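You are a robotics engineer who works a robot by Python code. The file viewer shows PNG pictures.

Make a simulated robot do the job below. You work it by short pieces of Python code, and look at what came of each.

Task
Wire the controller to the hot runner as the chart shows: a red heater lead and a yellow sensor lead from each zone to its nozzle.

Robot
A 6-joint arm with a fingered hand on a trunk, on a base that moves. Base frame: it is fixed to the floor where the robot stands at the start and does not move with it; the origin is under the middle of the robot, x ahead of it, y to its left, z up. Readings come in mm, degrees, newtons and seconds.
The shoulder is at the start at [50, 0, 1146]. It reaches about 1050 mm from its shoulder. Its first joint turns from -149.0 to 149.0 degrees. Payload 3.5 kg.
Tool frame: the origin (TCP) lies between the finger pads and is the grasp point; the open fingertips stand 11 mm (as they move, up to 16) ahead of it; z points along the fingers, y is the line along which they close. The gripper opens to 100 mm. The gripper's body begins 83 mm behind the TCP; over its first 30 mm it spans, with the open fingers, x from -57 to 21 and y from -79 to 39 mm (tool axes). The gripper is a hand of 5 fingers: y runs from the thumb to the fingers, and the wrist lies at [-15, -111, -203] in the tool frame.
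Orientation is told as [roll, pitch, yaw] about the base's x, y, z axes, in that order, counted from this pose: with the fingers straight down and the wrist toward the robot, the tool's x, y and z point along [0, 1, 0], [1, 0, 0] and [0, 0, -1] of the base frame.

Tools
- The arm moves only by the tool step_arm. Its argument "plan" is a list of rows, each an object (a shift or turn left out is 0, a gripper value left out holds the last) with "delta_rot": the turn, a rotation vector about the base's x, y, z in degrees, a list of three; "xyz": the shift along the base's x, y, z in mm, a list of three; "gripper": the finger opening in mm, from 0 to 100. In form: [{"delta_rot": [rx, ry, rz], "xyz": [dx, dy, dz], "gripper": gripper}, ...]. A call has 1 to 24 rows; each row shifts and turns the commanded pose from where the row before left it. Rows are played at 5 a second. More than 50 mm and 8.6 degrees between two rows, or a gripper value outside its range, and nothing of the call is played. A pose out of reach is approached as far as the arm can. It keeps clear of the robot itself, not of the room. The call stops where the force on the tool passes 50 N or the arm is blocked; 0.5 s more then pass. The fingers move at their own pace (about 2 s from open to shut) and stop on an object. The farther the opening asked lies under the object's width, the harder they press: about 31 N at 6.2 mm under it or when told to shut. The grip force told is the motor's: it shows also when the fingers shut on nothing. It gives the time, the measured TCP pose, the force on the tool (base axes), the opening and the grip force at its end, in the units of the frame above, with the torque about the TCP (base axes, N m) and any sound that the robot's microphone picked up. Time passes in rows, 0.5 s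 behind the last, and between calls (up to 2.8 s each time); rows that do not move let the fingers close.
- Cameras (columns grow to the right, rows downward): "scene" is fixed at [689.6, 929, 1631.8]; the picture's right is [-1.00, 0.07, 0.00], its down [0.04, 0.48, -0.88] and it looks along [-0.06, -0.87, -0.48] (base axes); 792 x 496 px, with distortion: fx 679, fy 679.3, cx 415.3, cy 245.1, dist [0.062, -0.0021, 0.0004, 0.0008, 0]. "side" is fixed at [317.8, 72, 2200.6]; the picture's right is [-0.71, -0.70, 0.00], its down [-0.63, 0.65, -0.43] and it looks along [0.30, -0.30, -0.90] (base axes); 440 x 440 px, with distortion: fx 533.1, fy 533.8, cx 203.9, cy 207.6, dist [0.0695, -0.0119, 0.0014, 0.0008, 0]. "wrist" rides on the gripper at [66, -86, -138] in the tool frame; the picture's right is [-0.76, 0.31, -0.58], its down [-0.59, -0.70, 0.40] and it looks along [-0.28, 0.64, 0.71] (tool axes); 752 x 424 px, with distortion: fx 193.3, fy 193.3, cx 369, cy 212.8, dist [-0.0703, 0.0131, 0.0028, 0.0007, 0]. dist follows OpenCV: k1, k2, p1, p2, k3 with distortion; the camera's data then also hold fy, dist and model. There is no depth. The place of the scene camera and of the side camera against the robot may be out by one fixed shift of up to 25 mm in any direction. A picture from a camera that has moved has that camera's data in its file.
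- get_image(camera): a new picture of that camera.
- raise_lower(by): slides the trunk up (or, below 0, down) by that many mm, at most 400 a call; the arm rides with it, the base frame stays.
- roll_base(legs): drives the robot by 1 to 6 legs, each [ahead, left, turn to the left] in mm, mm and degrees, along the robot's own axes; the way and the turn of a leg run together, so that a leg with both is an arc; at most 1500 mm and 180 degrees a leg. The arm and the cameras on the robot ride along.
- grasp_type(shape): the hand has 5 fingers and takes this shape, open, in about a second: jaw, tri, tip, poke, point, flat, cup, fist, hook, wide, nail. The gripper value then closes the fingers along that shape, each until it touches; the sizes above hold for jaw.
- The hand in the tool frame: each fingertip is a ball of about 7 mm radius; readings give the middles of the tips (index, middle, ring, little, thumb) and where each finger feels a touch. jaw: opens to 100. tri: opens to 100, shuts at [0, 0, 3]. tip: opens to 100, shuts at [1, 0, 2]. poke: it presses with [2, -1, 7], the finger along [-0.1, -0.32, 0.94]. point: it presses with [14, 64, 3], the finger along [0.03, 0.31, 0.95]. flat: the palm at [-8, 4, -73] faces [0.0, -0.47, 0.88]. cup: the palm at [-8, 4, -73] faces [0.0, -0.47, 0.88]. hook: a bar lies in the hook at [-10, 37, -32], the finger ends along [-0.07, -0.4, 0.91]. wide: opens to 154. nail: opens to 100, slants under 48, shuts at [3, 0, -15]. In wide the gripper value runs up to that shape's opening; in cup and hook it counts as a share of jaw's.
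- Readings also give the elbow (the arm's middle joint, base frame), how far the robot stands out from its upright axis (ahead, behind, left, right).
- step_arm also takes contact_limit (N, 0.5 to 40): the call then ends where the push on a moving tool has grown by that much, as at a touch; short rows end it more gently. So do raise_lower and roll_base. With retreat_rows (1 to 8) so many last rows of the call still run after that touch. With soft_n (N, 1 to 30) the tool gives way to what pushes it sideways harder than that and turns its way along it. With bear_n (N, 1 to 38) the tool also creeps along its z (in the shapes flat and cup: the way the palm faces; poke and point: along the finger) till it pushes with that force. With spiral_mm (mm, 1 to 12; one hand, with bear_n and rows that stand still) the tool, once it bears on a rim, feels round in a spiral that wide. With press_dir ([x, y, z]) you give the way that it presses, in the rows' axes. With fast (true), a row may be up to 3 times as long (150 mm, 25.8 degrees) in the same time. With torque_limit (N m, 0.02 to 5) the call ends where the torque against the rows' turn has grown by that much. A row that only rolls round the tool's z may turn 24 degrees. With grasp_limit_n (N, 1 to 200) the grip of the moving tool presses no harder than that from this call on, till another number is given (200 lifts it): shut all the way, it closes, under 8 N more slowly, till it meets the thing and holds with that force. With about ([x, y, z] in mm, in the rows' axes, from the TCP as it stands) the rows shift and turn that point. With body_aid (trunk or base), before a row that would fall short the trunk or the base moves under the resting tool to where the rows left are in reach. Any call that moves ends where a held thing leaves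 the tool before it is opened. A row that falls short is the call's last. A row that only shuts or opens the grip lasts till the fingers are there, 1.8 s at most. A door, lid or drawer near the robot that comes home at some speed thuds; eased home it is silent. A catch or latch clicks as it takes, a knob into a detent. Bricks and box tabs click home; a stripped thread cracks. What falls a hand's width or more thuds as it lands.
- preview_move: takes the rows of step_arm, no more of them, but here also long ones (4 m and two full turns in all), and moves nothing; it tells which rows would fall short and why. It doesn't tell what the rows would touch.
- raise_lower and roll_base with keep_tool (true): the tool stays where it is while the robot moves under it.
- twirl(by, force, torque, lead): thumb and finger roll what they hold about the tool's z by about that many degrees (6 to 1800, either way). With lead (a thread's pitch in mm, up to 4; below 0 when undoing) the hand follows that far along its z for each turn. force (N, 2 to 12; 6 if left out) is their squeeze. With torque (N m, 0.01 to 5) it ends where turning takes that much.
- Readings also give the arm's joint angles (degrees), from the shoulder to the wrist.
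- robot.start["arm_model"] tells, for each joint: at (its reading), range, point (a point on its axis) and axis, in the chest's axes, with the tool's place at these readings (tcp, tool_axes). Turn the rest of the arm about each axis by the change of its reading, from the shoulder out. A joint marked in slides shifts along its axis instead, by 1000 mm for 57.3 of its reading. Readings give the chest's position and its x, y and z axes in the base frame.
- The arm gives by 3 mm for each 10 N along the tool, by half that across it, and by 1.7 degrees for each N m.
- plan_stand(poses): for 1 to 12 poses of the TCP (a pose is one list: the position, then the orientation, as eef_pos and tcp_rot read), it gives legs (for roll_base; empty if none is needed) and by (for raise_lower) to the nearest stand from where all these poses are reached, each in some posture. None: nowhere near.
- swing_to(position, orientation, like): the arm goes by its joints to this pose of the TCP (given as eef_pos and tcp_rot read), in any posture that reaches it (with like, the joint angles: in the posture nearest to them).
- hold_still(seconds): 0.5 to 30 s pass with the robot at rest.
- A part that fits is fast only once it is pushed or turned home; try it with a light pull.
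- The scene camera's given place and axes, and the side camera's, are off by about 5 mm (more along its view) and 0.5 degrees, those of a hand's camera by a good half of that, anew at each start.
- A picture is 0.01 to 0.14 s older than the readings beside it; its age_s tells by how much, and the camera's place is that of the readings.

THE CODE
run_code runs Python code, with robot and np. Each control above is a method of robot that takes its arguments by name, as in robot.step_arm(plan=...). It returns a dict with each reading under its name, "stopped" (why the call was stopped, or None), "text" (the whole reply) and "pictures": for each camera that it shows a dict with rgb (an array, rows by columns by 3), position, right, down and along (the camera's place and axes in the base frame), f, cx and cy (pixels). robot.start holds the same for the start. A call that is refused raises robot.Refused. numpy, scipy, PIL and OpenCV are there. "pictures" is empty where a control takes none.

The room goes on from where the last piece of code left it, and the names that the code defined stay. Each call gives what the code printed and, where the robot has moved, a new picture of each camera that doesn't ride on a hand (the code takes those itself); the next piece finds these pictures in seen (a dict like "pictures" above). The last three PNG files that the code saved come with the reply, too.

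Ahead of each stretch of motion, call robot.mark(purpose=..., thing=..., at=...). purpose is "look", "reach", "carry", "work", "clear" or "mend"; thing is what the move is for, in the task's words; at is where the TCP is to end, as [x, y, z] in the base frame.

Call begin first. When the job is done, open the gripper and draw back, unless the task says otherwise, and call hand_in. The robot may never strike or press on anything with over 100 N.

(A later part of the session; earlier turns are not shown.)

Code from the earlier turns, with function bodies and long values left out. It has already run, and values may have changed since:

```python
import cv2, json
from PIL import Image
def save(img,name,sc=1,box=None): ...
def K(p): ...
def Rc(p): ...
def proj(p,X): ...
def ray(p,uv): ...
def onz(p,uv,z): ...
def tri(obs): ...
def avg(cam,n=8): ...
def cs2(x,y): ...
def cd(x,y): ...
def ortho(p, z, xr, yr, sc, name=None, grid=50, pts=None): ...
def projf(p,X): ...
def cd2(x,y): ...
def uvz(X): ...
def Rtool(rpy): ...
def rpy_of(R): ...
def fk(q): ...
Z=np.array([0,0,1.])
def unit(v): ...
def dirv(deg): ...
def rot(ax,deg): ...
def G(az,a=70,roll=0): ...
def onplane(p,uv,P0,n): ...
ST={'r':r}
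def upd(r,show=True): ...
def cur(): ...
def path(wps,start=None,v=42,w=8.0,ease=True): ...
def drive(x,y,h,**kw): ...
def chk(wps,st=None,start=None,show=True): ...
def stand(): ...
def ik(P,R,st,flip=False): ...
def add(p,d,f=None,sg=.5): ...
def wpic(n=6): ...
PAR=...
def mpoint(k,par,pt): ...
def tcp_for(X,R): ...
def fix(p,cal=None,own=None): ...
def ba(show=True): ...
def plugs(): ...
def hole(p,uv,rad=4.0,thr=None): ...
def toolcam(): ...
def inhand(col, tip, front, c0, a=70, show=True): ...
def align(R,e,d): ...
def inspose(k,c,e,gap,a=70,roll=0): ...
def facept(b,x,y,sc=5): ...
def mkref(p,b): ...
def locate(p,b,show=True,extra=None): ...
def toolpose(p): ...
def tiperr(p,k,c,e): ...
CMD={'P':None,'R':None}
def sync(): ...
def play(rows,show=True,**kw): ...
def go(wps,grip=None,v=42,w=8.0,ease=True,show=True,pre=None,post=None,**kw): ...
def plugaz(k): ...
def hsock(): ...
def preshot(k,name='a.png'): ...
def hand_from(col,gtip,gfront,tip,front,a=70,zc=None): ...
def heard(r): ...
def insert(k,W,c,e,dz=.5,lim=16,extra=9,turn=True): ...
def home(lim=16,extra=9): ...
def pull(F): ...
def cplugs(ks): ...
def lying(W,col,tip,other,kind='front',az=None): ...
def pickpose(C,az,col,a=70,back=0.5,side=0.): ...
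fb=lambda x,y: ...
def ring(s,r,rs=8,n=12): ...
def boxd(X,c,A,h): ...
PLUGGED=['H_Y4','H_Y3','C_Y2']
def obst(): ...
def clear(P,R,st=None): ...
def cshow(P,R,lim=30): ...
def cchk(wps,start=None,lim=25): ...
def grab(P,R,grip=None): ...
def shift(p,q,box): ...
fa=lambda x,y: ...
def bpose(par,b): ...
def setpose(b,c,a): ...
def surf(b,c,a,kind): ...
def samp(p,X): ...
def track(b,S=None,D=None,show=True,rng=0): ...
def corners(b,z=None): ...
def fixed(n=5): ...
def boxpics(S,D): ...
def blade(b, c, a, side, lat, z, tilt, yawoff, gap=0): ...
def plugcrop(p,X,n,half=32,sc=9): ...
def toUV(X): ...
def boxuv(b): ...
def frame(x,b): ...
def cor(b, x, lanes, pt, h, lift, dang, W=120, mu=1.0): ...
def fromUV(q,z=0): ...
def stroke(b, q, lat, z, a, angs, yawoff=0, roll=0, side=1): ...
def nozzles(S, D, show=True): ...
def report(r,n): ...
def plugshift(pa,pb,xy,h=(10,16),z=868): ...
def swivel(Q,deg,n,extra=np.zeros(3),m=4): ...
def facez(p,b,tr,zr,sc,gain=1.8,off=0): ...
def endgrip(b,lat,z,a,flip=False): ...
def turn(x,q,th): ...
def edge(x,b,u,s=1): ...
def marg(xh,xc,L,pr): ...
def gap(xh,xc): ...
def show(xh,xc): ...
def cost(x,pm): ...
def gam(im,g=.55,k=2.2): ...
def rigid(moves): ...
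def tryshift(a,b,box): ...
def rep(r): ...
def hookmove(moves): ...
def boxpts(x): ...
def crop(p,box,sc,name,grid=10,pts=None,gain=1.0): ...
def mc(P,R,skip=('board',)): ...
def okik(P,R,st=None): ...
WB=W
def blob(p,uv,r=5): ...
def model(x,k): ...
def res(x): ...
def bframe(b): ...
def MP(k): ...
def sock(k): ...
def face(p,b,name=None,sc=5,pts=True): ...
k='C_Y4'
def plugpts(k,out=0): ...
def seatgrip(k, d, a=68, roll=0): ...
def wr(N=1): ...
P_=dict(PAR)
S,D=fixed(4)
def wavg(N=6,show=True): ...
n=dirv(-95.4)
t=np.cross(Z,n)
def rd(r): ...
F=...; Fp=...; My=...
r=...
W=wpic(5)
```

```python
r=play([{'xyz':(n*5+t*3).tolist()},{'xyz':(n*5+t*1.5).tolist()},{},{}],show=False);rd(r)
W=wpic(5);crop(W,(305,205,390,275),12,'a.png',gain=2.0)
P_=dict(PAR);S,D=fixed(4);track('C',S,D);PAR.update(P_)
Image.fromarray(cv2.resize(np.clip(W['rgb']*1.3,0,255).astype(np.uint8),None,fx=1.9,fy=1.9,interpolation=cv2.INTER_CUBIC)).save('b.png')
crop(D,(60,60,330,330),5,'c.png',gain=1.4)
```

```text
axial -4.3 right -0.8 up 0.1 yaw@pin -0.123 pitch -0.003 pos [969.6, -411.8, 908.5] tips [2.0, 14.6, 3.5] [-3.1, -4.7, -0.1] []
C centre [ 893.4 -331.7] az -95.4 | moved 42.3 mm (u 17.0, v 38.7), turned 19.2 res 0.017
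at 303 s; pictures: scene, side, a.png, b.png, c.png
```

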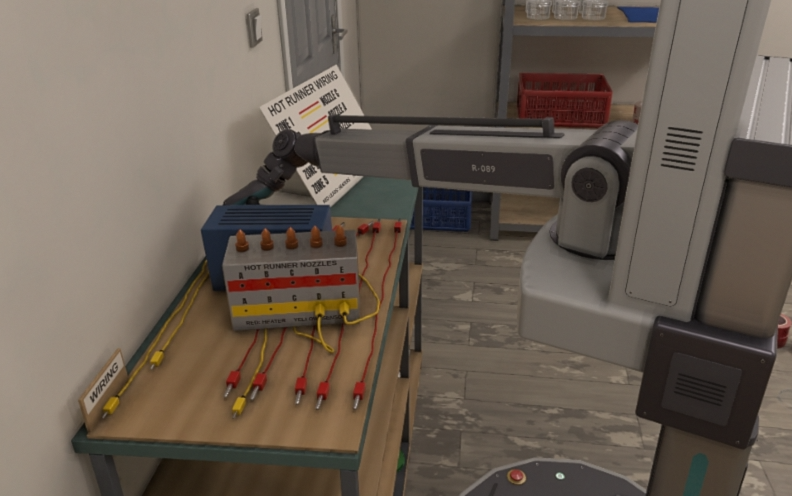

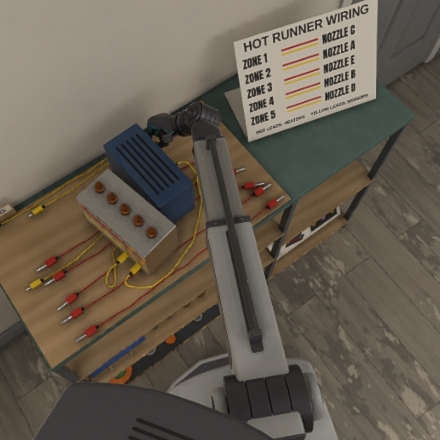

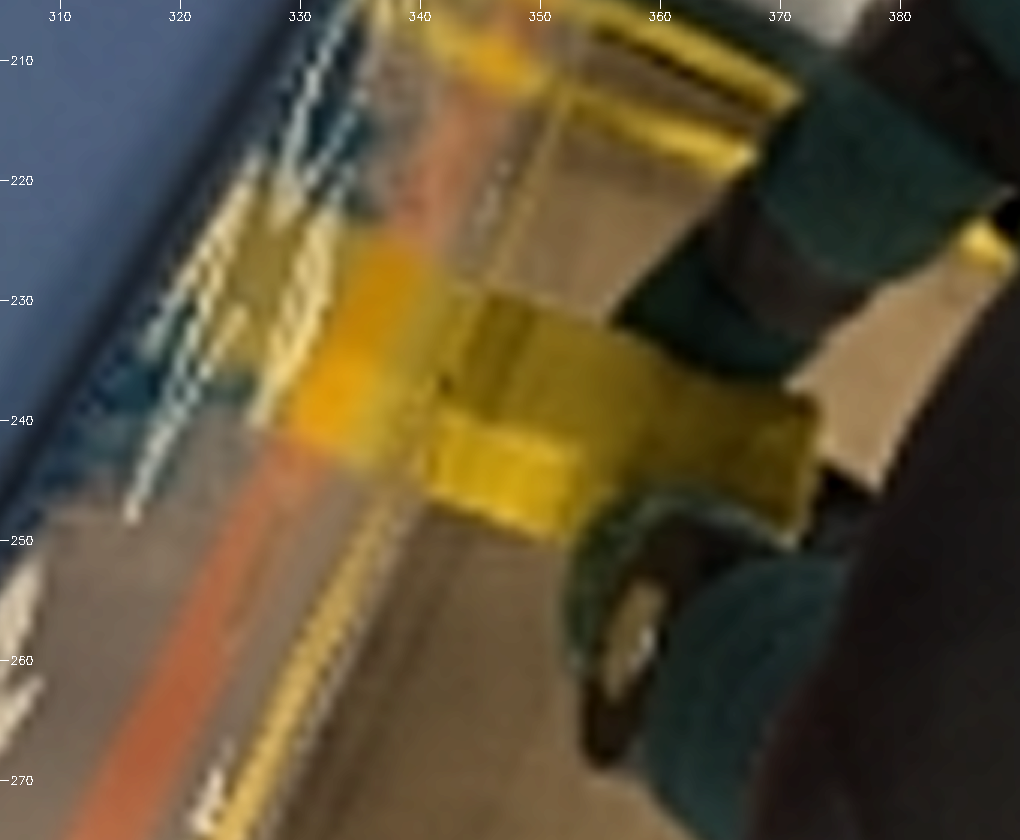

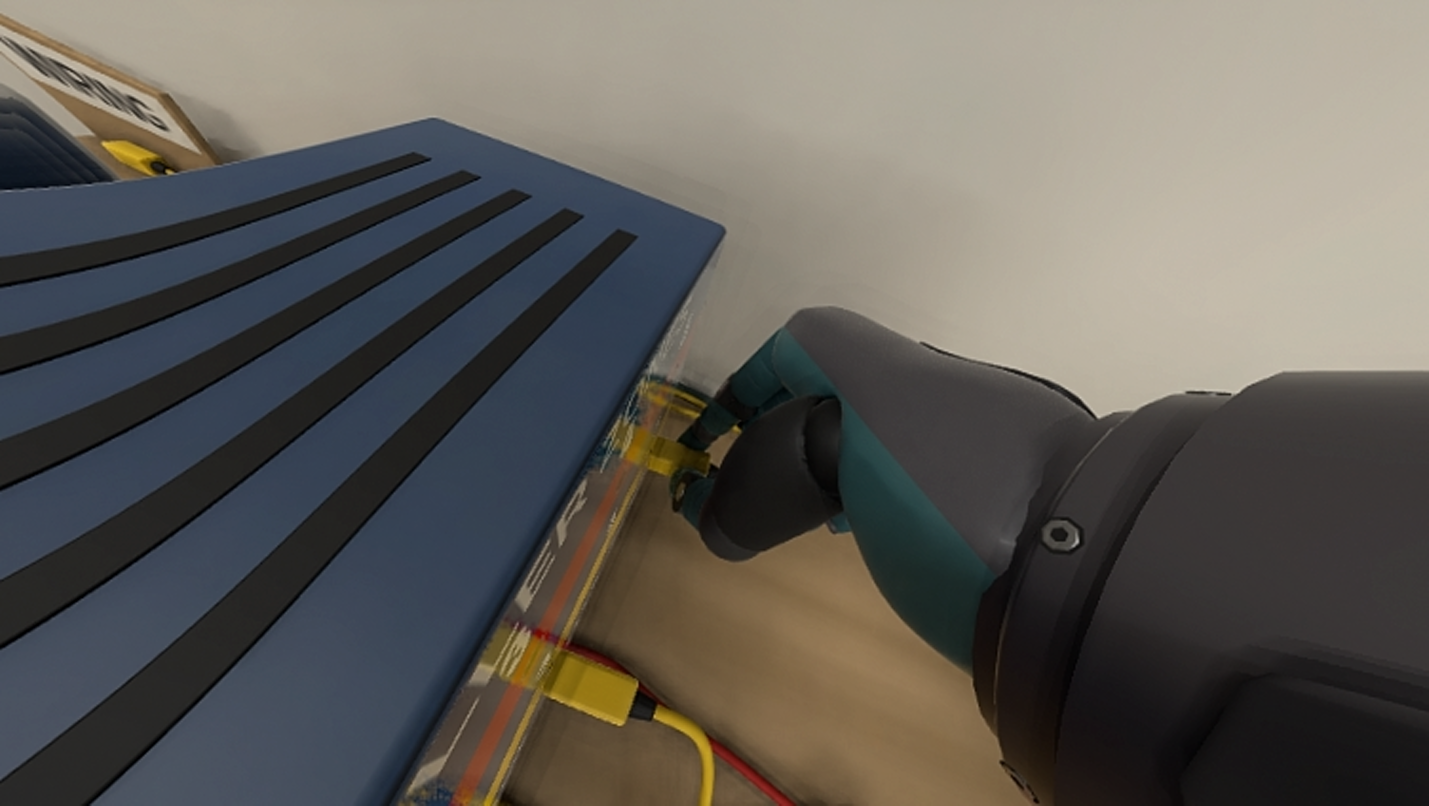

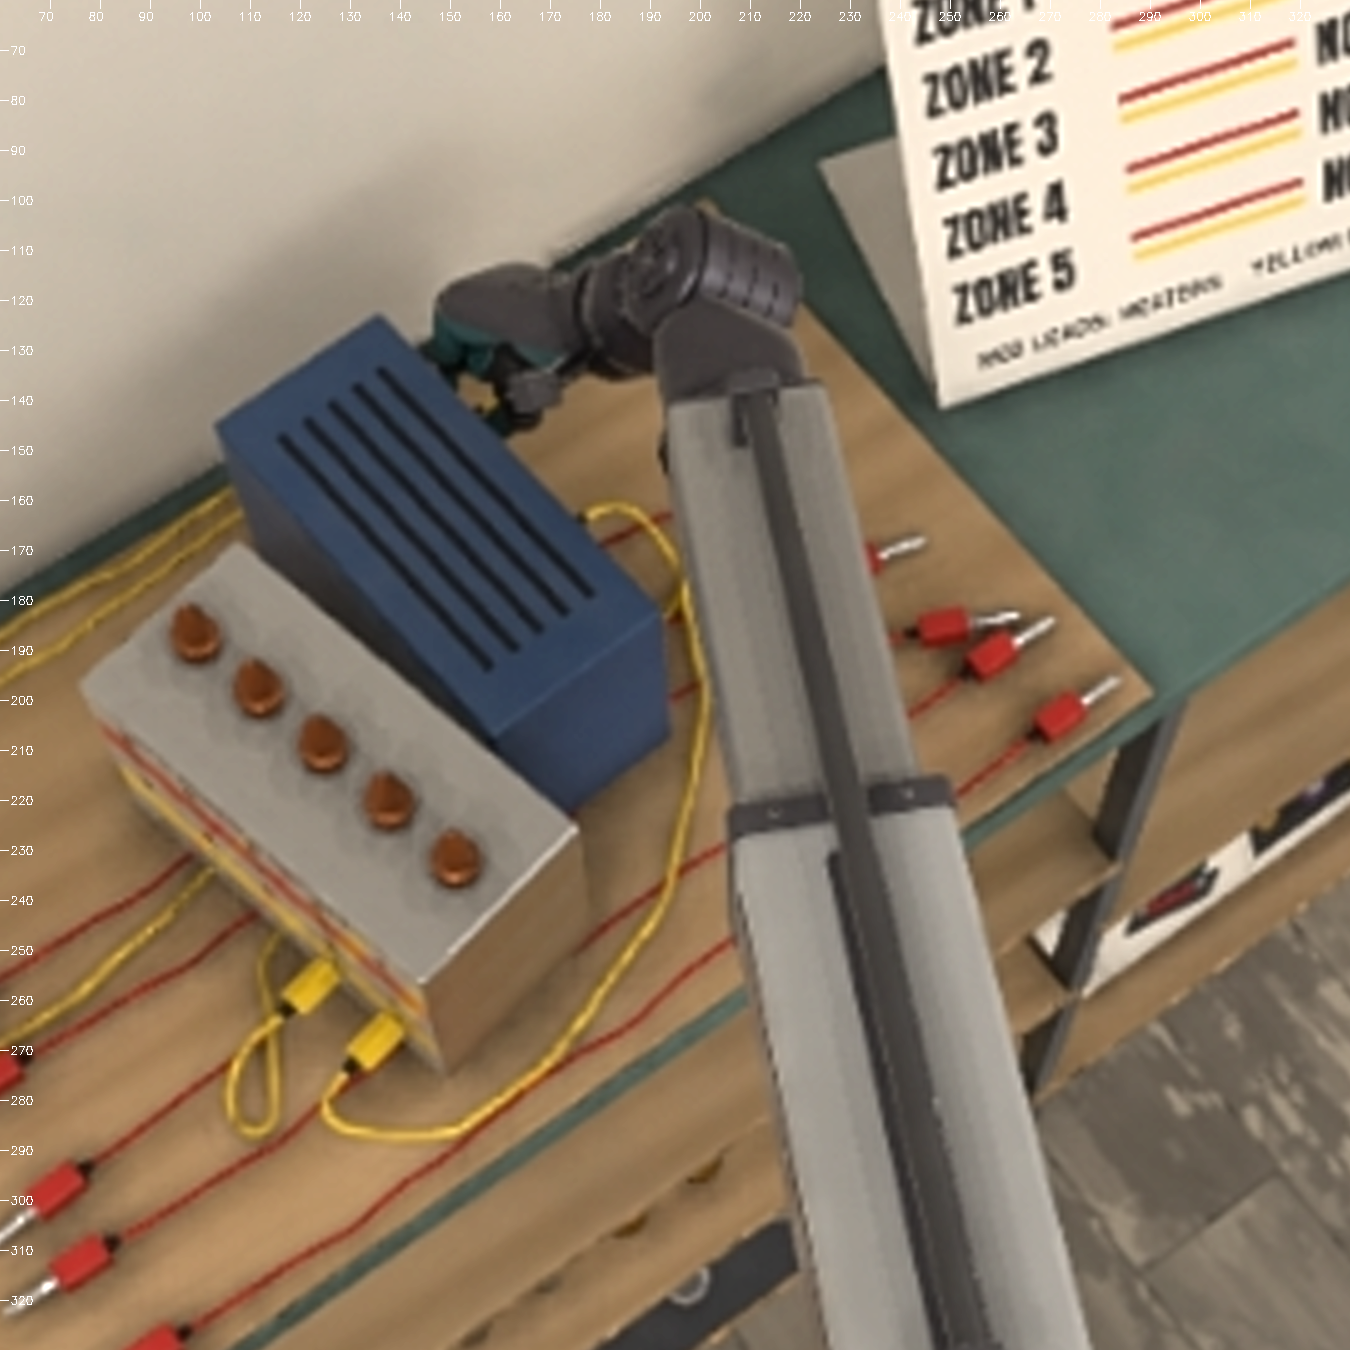

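```python
PLUGGED.append('C_Y4')
setpose('C',np.array([891.6,-329.4,0]),-95.0)
robot.mark(purpose='reach',thing='yellow sensor lead by the wall, controller end',at=[1015,-528,874])
P=CMD['P'].copy()
play([{'xyz':(-n*2.5).tolist(),'gripper':24},{}],show=False);sync();P,R=cur()
Rp=G(80,90,-12)
wps=[(P+n*12+Z*22,R),(np.array([990,-490,938.]),G(81,82,-8)),(np.array([1004,-526,915.]),Rp)]
cchk(wps,lim=30)
go(wps,v=18)
W=wpic(6);WH=W;print(ST['r']['fingertips'])
Image.fromarray(cv2.resize(np.clip(W['rgb']*1.3,0,255).astype(np.uint8),None,fx=1.9,fy=1.9,interpolation=cv2.INTER_CUBIC)).save('b.png')
crop(W,(270,150,450,310),7,'a.png',gain=1.5,pts=proj(fix(W),[[1013,-554.5,867.5],[1021.7,-505.2,867.5]]))
```

```text
rows 5 ok min [  5.9  80.6 689.5  32.9 -61.6 -45.3] max [  7.5  83.1 709.5  39.5 -40.  -34.7]
clearance {'C': (15, 'thumb', 0), 'C_Y4': (14, 'pip', 0), 'wall': (9, 'pip', 5)}
t 306.2 pos [1004.2, -526.2, 915.8] rpy [0.1, -11.8, -9.9] F [-0.9, 0.0, -0.2] w 28.2 0.1 q [7.7, 80.9, 0.0, 13.3, 33.0, -40.5, -45.3]  
    joints allow a turn about the tool's z of: [120.0, -60.0] | stops so far: 1, the hardest at 51 N
[[0.0, 18.7, 3.6], [-8.9, -11.8, -30.9], [-24.1, -16.7, -41.1], [-33.5, -16.8, -49.1], [-0.1, -20.1, 1.8]]
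at 306 s; pictures: scene, side, b.png, a.png
```

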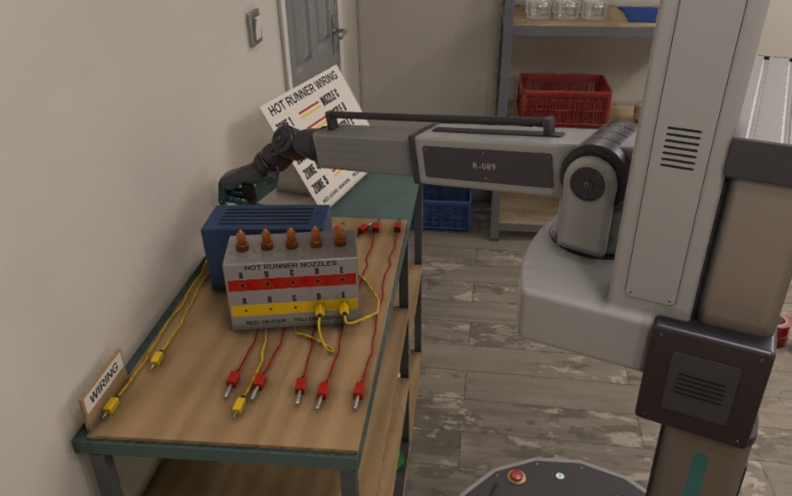

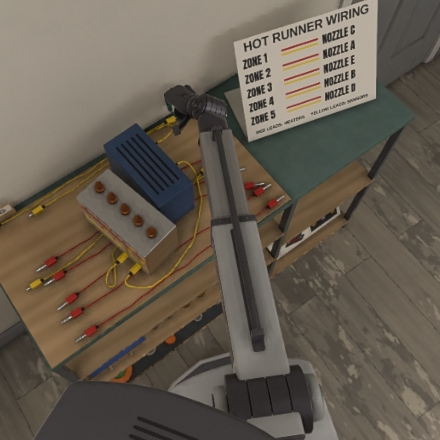

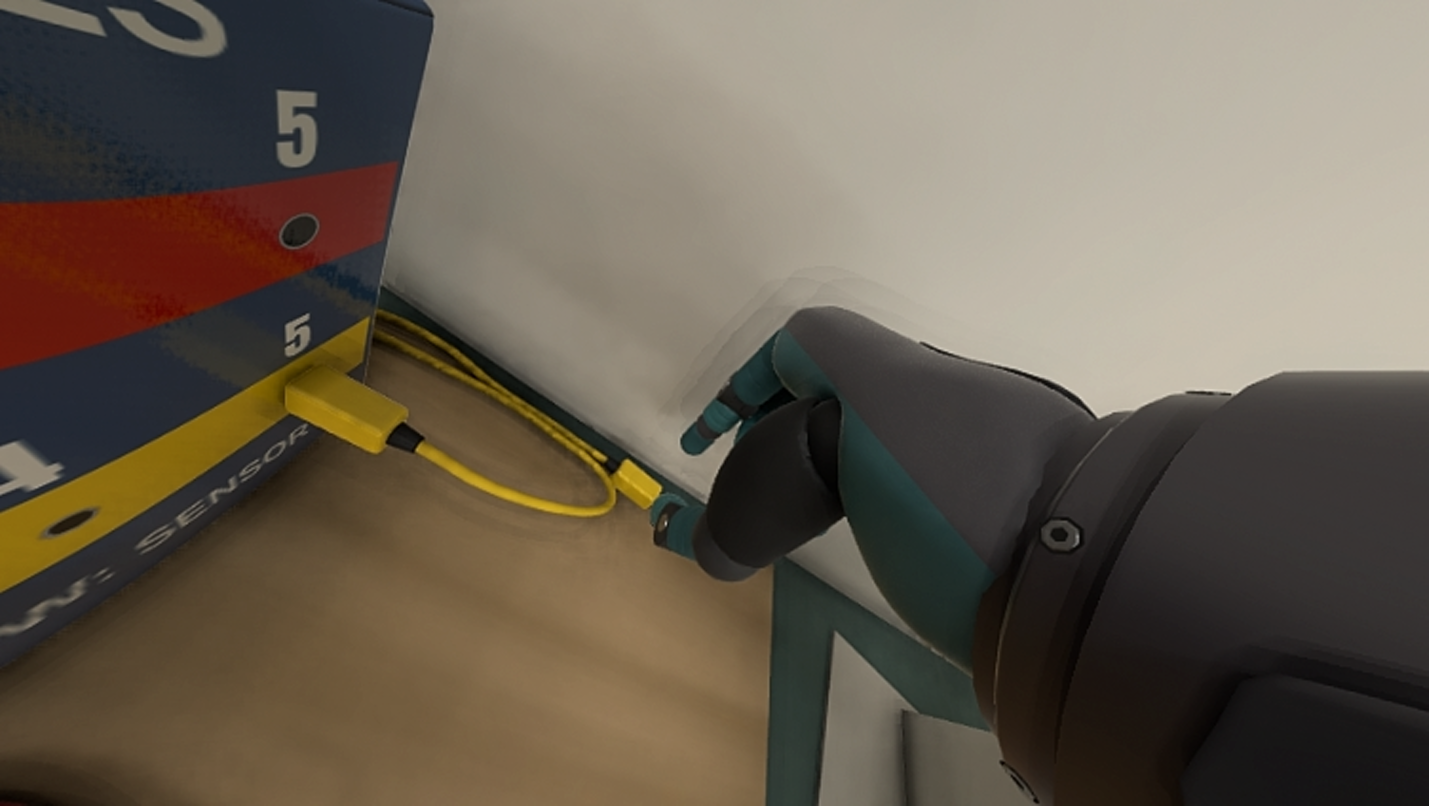

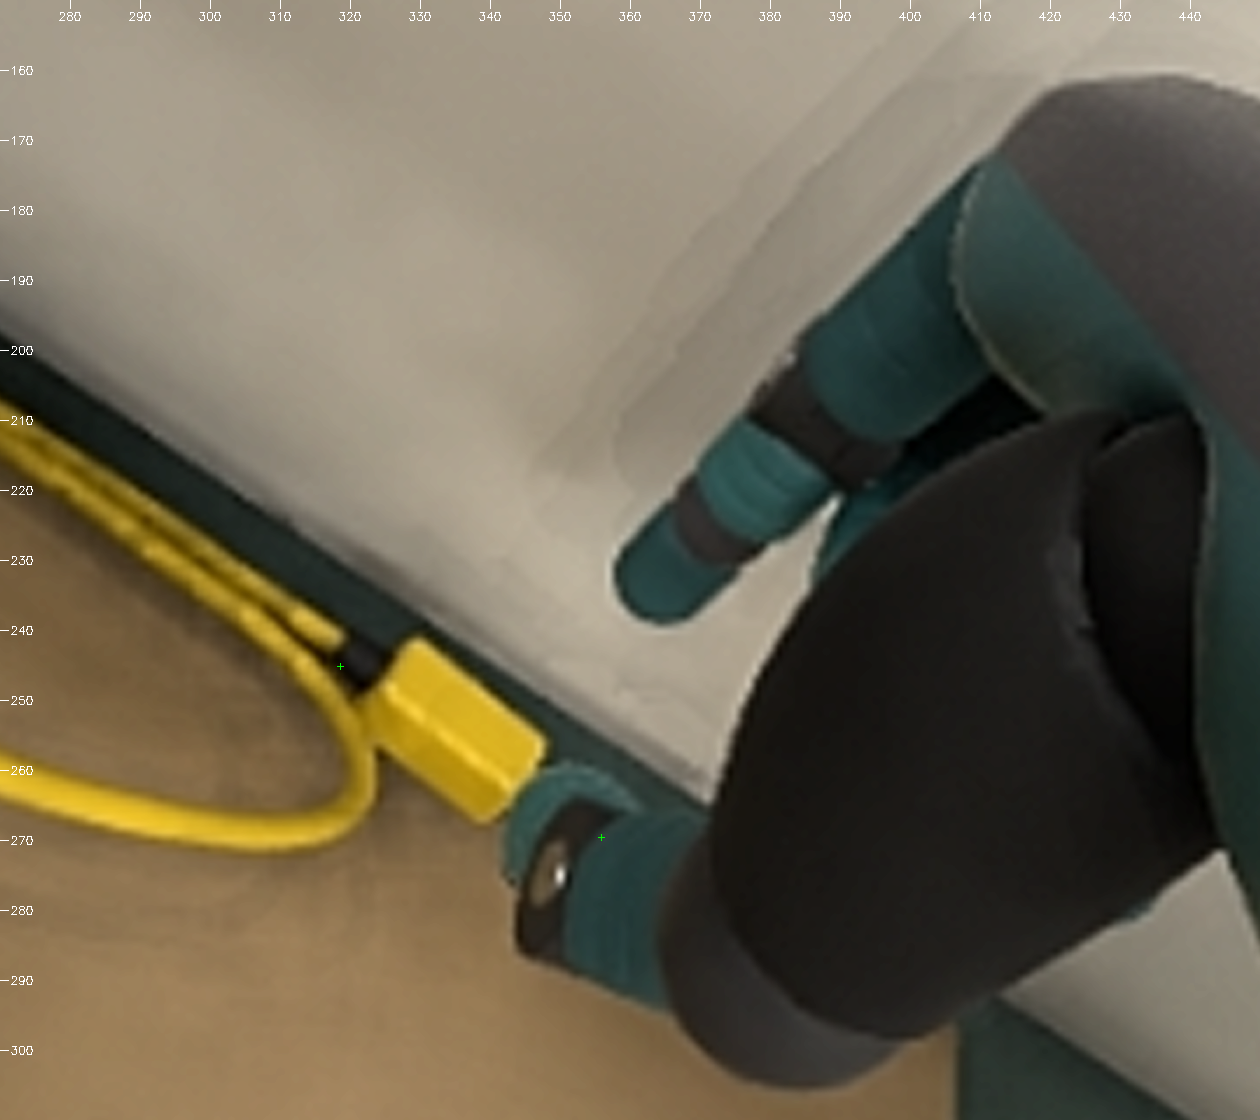

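```python
locate(WH,'C');q=fix(WH,own=np.zeros(6));q2=fix(WH)
for qq in (q,q2):
    print('boot',toUV(onz(qq,[(318.3,242.7)],867.5)[0]),'top corners',[toUV(p) for p in onz(qq,[(329.5,240.7),(348,256),(324.8,247.5),(343.3,262.7)],875)],'low edge',[toUV(p) for p in onz(qq,[(321.5,253),(338.5,267.5)],860.5)])
    print('wall',[toUV(p) for p in onz(qq,[(270,197.5),(320,232.5),(371,265)],856)],'board edge',[toUV(p) for p in onz(qq,[(360,265)],860)])
    print('loop',[toUV(p) for p in onz(qq,[(313,245),(321,254),(322,262)],863)])
tc=toolcam()
for uv,x in (((365,231.5),0),((373,225),1.5),((386.5,211.5),4),((400,196),7),((422,186),12)):
    d=ray(tc,uv)[0];p=tc['position']+d*(x-tc['position'][0])/d[0];print(p)
print(toUV(cur()[0]))
```

```text
own [0.4, -0.25, 0.6, -0.16, -0.01, 0.5] corr -0.16
boot [1090.7 -335.7] top corners [array([1094.9, -343.8]), array([1091.3, -369.6]), array([1084.3, -342.2]), array([1080.6, -366.9])] low edge [array([1086.9, -345.4]), array([1082.7, -369.5])]
wall [array([1114.9, -267.6]), array([1113.1, -334.7]), array([1114.6, -413.1])] board edge [array([1101.8, -395.1])]
loop [array([1088. , -332.8]), array([1083.8, -344.7]), array([1076.2, -349.2])]
boot [1091.4 -336. ] top corners [array([1095.7, -344.1]), array([1092.3, -370. ]), array([1085. , -342.6]), array([1081.6, -367.4])] low edge [array([1087.7, -345.8]), array([1083.7, -370.1])]
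wall [array([1114.9, -267.5]), array([1113.9, -334.8]), array([1116.2, -413.6])] board edge [array([1103.1, -395.6])]
loop [array([1088.6, -333.1]), array([1084.5, -345.1]), array([1076.9, -349.7])]
[ 0.  20.   3.4]
[  1.5  20.3 -11.3]
[  4.   24.  -31.7]
[  7.   28.4 -49.9]
[ 12.   12.4 -79.5]
[1074.3 -360.7]
at 306 s; pictures: none, as the robot has not moved
```

```python
Pp=fromUV((1085.0,-360.5),874.3);Rp=G(79,90,-12)
robot.mark(purpose='reach',thing='yellow sensor lead by the wall, controller end',at=Pp.tolist())
r=go([(fromUV((1084,-360.5),893),Rp),(Pp,Rp)],v=9,contact_limit=5)
if not r['stopped']:
    r=play([{'gripper':0}])
    if r['grasp_force']<22: r=play([{}])
W=wpic(4);print(ST['r']['fingertips'],toUV(cur()[0]))
crop(W,(280,190,420,300),9,'a.png',gain=1.5)
```

```text
t 308.6 pos [1013.7, -526.6, 875.2] rpy [0.1, -11.8, -11.0] F [-0.4, -0.8, 1.5] w 27.0 0.0 q [7.1, 77.9, 0.0, 14.1, 33.6, -37.1, -45.8]  
    touch: [-, -, -, -, [2.6, -21.4, 11.8]] | joints allow a turn about the tool's z of: [110.0, -50.0] | stops so far: 1, the hardest at 51 N
t 310.9 pos [1012.2, -527.6, 880.0] rpy [0.1, -12.1, -10.9] F [-3.3, -0.5, 8.6] w 1.1 0.0 q [7.2, 78.0, 0.0, 14.0, 33.8, -37.1, -45.9]  
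    mean force: [-0.3, -0.26, 2.3] | joints allow a turn about the tool's z of: [110.0, -50.0] | stops so far: 1, the hardest at 51 N
t 312.0 pos [1014.1, -527.7, 878.7] rpy [0.1, -12.2, -10.9] F [0.1, -0.1, 2.2] w 0.0 8.7 q [7.2, 78.0, 0.0, 14.0, 33.9, -37.0, -46.0] STOP: stopped in row 1: the held thing left the tool; the commanded pose is now the measured one
    mean force: [-1.67, -0.07, 7.49] | touch: [[4.1, 9.5, 9.4], -, -, -, [1.4, -1.5, 6.0]] | joints allow a turn about the tool's z of: [110.0, -50.0] | stops so far: 1, the hardest at 51 N | stopped in row 1: the held thing left the tool; the commanded pose is now the measured one
[[2.0, 7.7, 1.8], [-9.1, -11.9, -33.6], [-22.7, -16.8, -41.0], [-33.3, -15.6, -49.6], [1.6, -8.0, 3.2]] [1084.3 -360.6]
at 312 s; pictures: scene, side, a.png
```

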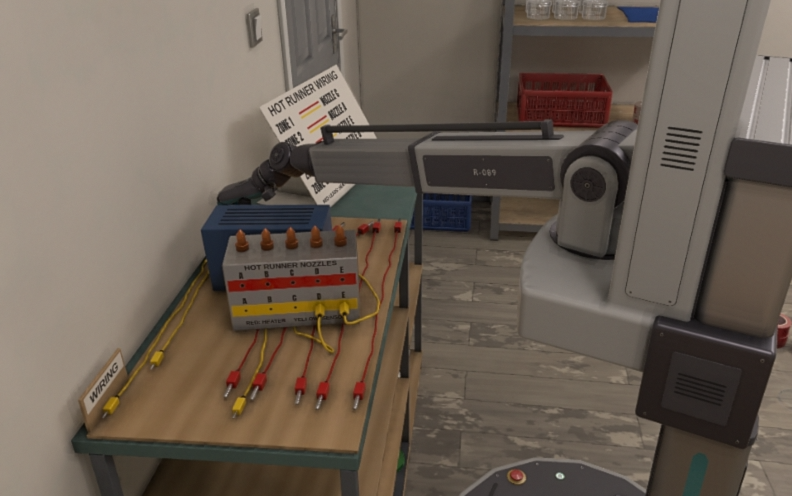

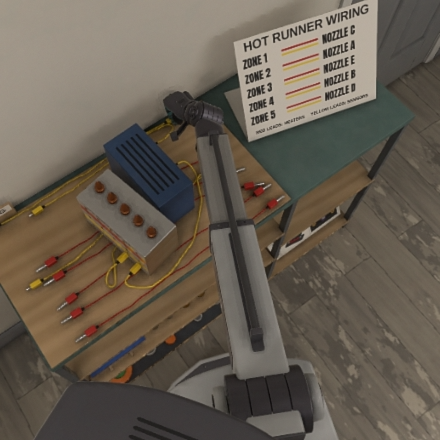

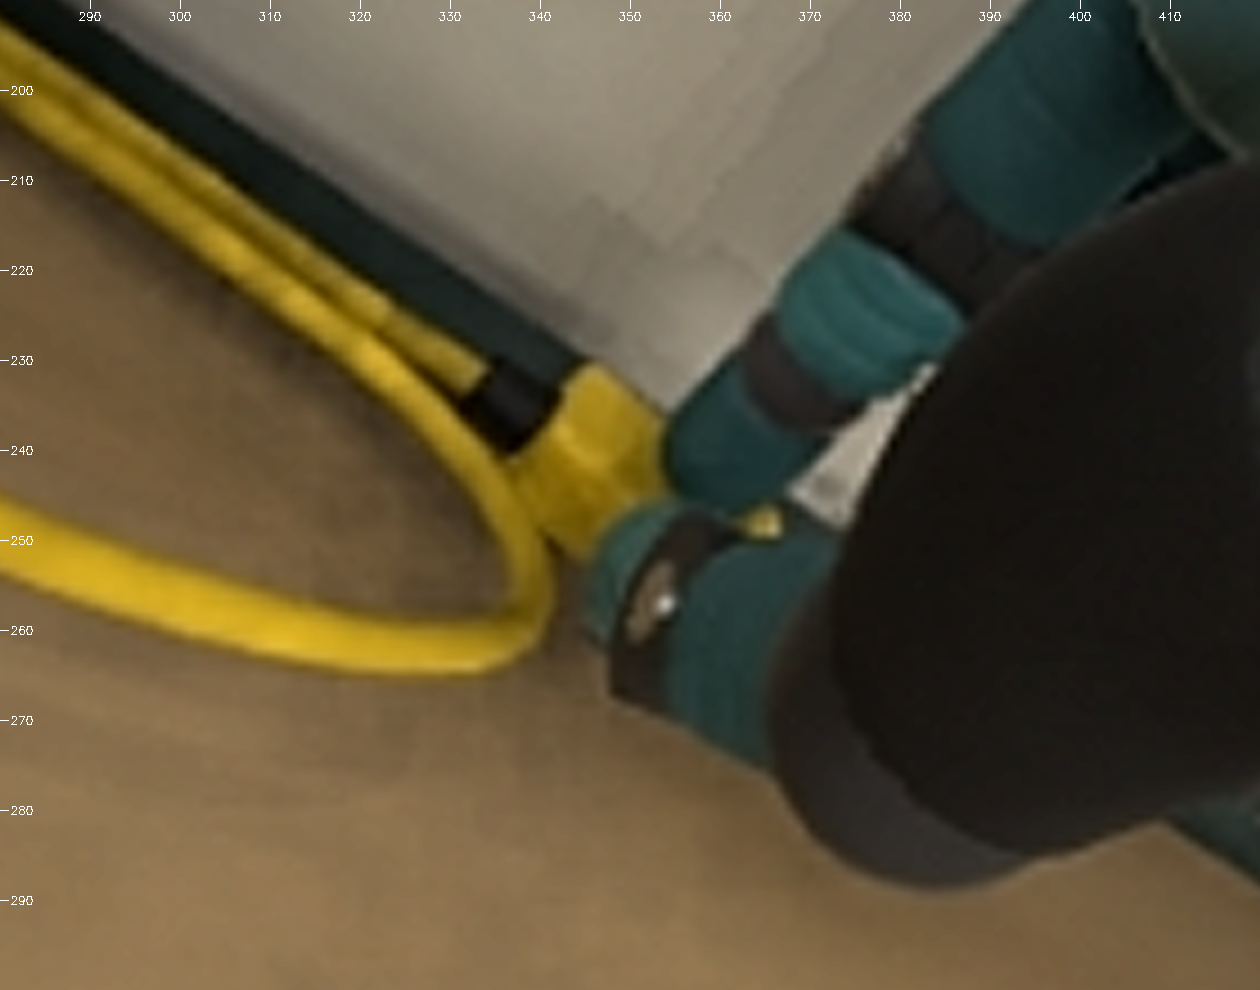

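```python
sync();P,R=cur()
robot.mark(purpose='mend',thing='yellow sensor lead by the wall, controller end',at=fromUV((1075,-359),873).tolist())
go([(fromUV((1086.3,-359),884),Rp)],grip=22,v=6,ease=False,post=[{},{}])
print(ST['r']['fingertips'])
r=go([(fromUV((1086.3,-359),874.6),Rp)],v=5,ease=False,contact_limit=4)
W=wpic(4);print(ST['r']['fingertips'],toUV(cur()[0]))
crop(W,(280,190,420,300),9,'a.png',gain=1.5)
```

```text
t 313.1 pos [1015.5, -524.6, 882.2] rpy [0.1, -12.1, -10.9] F [0.0, 0.6, -0.5] w 19.5 0.1 q [6.9, 78.4, 0.0, 14.0, 33.4, -37.2, -45.3]  
    mean force: [-0.14, 0.17, 0.01] | joints allow a turn about the tool's z of: [110.0, -50.0] | stops so far: 1, the hardest at 51 N
[[0.2, 18.8, 4.3], [-9.1, -11.9, -33.6], [-22.7, -16.8, -41.0], [-33.2, -16.1, -48.0], [1.0, -17.6, 3.5]]
t 314.3 pos [1014.5, -526.4, 875.7] rpy [0.1, -12.1, -10.9] F [-0.3, 0.3, 0.3] w 21.4 0.0 q [7.0, 77.8, 0.0, 14.1, 33.8, -36.8, -45.9] STOP: stopped in row 2: the force on the tool changed by as much as was asked; the commanded pose now lies on the row's line, as far along as the tool got
    touch: [-, -, -, -, [3.3, -21.4, 12.7]] | joints allow a turn about the tool's z of: [110.0, -50.0] | stops so far: 1, the hardest at 51 N | stopped in row 2: the force on the tool changed by as much as was asked; the commanded pose now lies on the row's line, as far along as the tool got
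[[0.2, 18.8, 4.3], [-9.1, -11.9, -33.6], [-22.7, -16.8, -41.0], [-33.2, -16.1, -48.0], [-0.3, -19.3, 2.3]] [1084.5 -359.3]
at 314 s; pictures: scene, side, a.png
```

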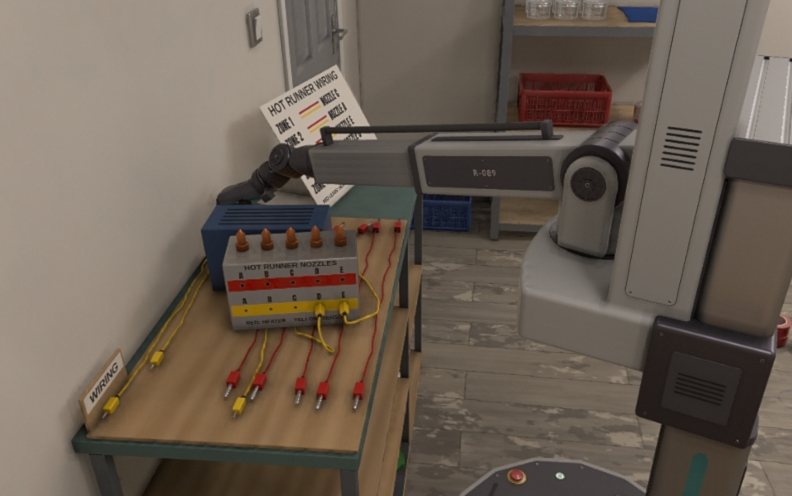

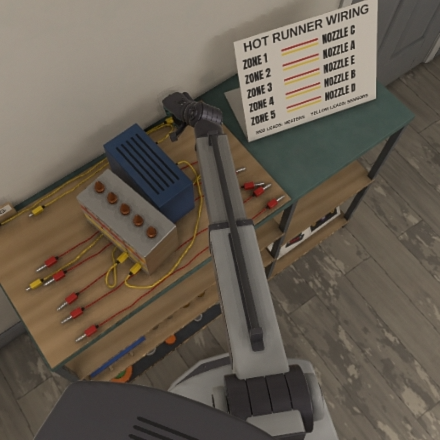

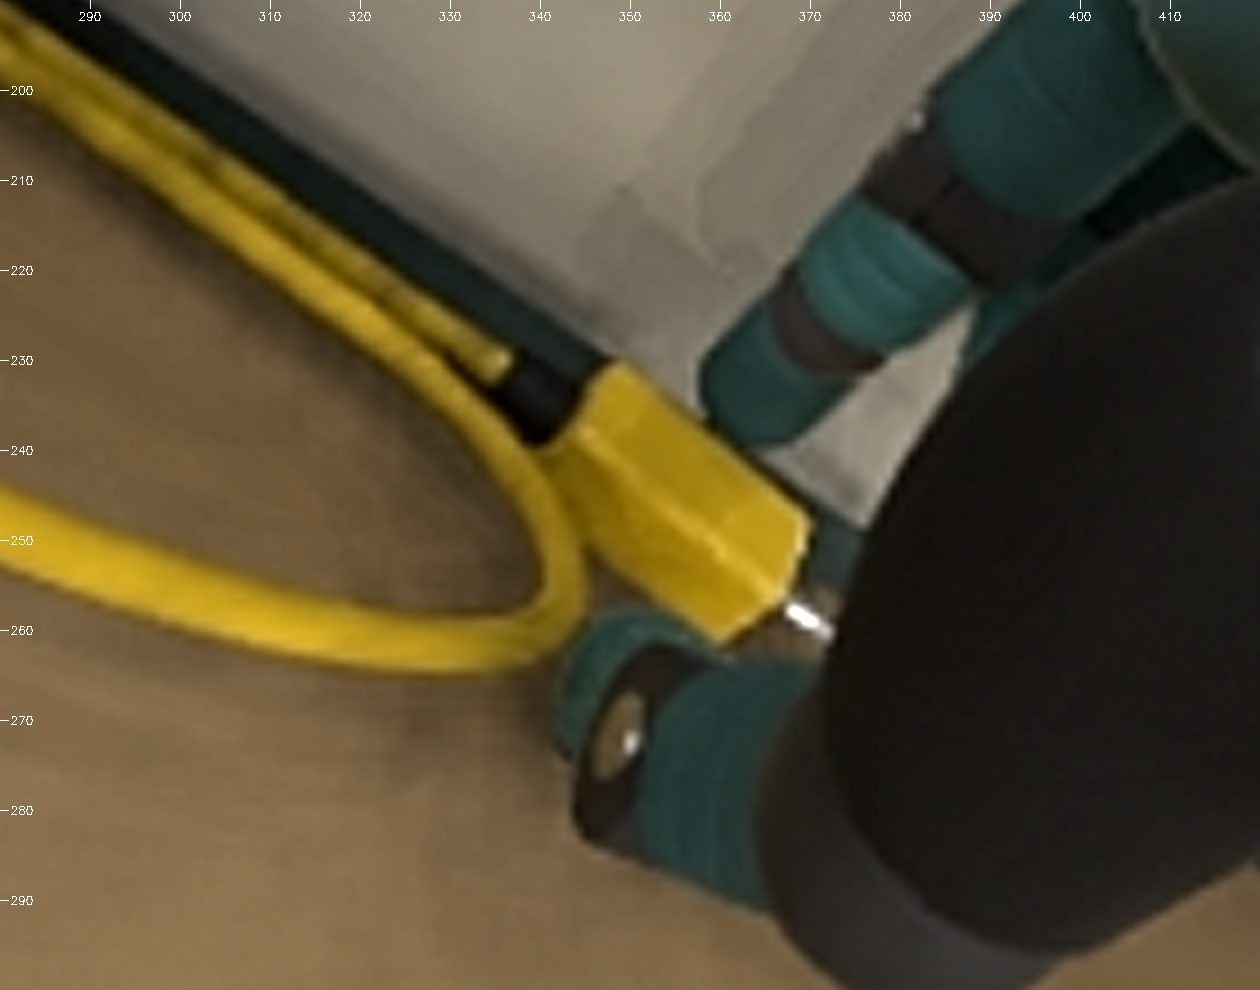

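```python
sync()
r=go([(fromUV((1078,-358.5),875.0),G(77,90,-7.5)),(fromUV((1069.5,-358),873.3),G(75,90,-2))],v=4,w=4,ease=False)
W=wpic(4);print(ST['r']['fingertips'],toUV(cur()[0]))
crop(W,(280,190,420,300),9,'a.png',gain=1.5)
```

```text
t 315.7 pos [999.6, -522.4, 873.2] rpy [-0.3, -1.5, -15.7] F [-0.4, -0.1, 0.1] w 21.4 0.1 q [5.6, 79.7, 0.0, 14.4, 17.6, -44.1, -28.9]  
    touch: [[2.0, 12.3, 3.1], -, -, -, -] | joints allow a turn about the tool's z of: [100.0, -50.0] | stops so far: 1, the hardest at 51 N
[[0.2, 18.8, 4.3], [-9.1, -11.9, -33.6], [-22.7, -16.8, -41.0], [-33.2, -16.1, -48.0], [-0.3, -19.3, 2.3]] [1069.1 -357.7]
at 316 s; pictures: scene, side, a.png
```

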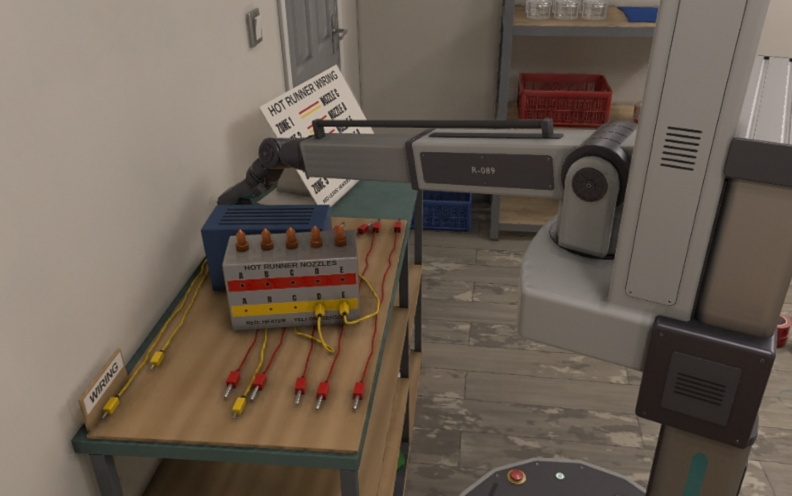

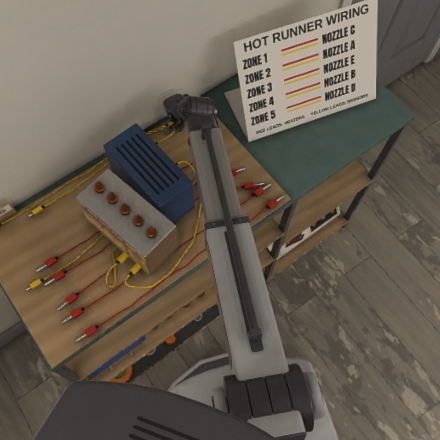

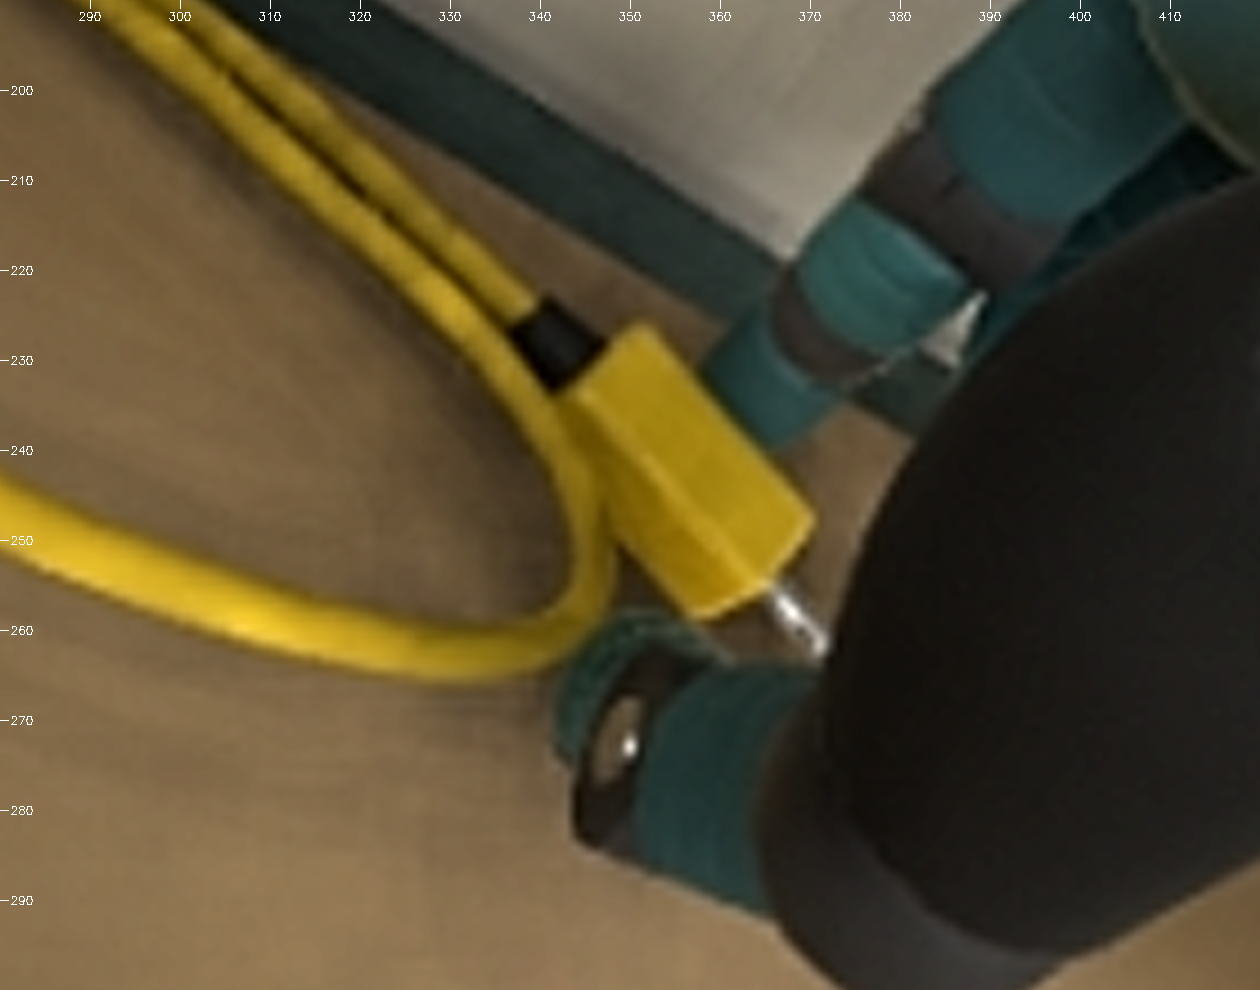

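```python
q=fix(W);T=onz(q,[(351,225.5),(370.3,247.5),(364,255),(344,233.7)],875);Cc=T.mean(0);e=unit((T[1]+T[2])-(T[0]+T[3]));az=np.degrees(np.arctan2(e[1],e[0]));print(Cc,az,toUV(Cc))
lat=np.cross(Z,e)
for z in (863,868):print([(round((p-Cc)@e),round((p-Cc)@lat)) for p in onz(q,[(340,233),(345,243),(346,253),(342,261),(330,263)],z)])
P,R=cur();print('thumb',[(round((p-Cc)@e),round((p-Cc)@lat)) for p in (P+R@np.array([-.3,-19.3,2.3]),P+R@np.array([.2,18.8,4.3]))])
```

```text
[1001.4 -517.7  875. ] -120.10480073662484 [1070.2 -352.7]
[(-14, 0), (-5, -3), (2, -10), (4, -18), (-3, -27)]
[(-15, -3), (-6, -7), (1, -13), (3, -21), (-4, -30)]
thumb [(10, -18), (0, 19)]
at 316 s; pictures: none, as the robot has not moved
```

```python
Pn=CMD['P']+e*4.5;Pn[2]=872.9
go([(Pn,G(68,90,0))],v=5,w=7,ease=False,show=False)
r=play([{'gripper':0}])
if r['grasp_force']<22: r=play([{}])
W=wpic(4);print(ST['r']['fingertips'],toUV(cur()[0]))
crop(W,(280,190,420,300),9,'a.png',gain=1.5)
```

```text
t 317.9 pos [997.7, -526.5, 872.6] rpy [0.1, -0.3, -22.1] F [0.7, 0.0, 0.1] w 13.5 30.9 q [4.9, 79.9, 0.0, 14.4, 11.2, -44.1, -18.3]  
    mean force: [0.03, -0.1, 0.08] | touch: [[1.2, 11.3, 3.6], -, -, -, [0.4, -2.0, 0.9]] | joints allow a turn about the tool's z of: [90.0, -50.0] | stops so far: 1, the hardest at 51 N
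[[1.1, 14.1, 3.0], [-8.3, -13.0, -38.1], [-23.0, -18.7, -47.7], [-31.3, -17.9, -56.8], [0.1, -7.2, 0.6]] [1067.9 -362. ]
at 318 s; pictures: scene, side, a.png
```

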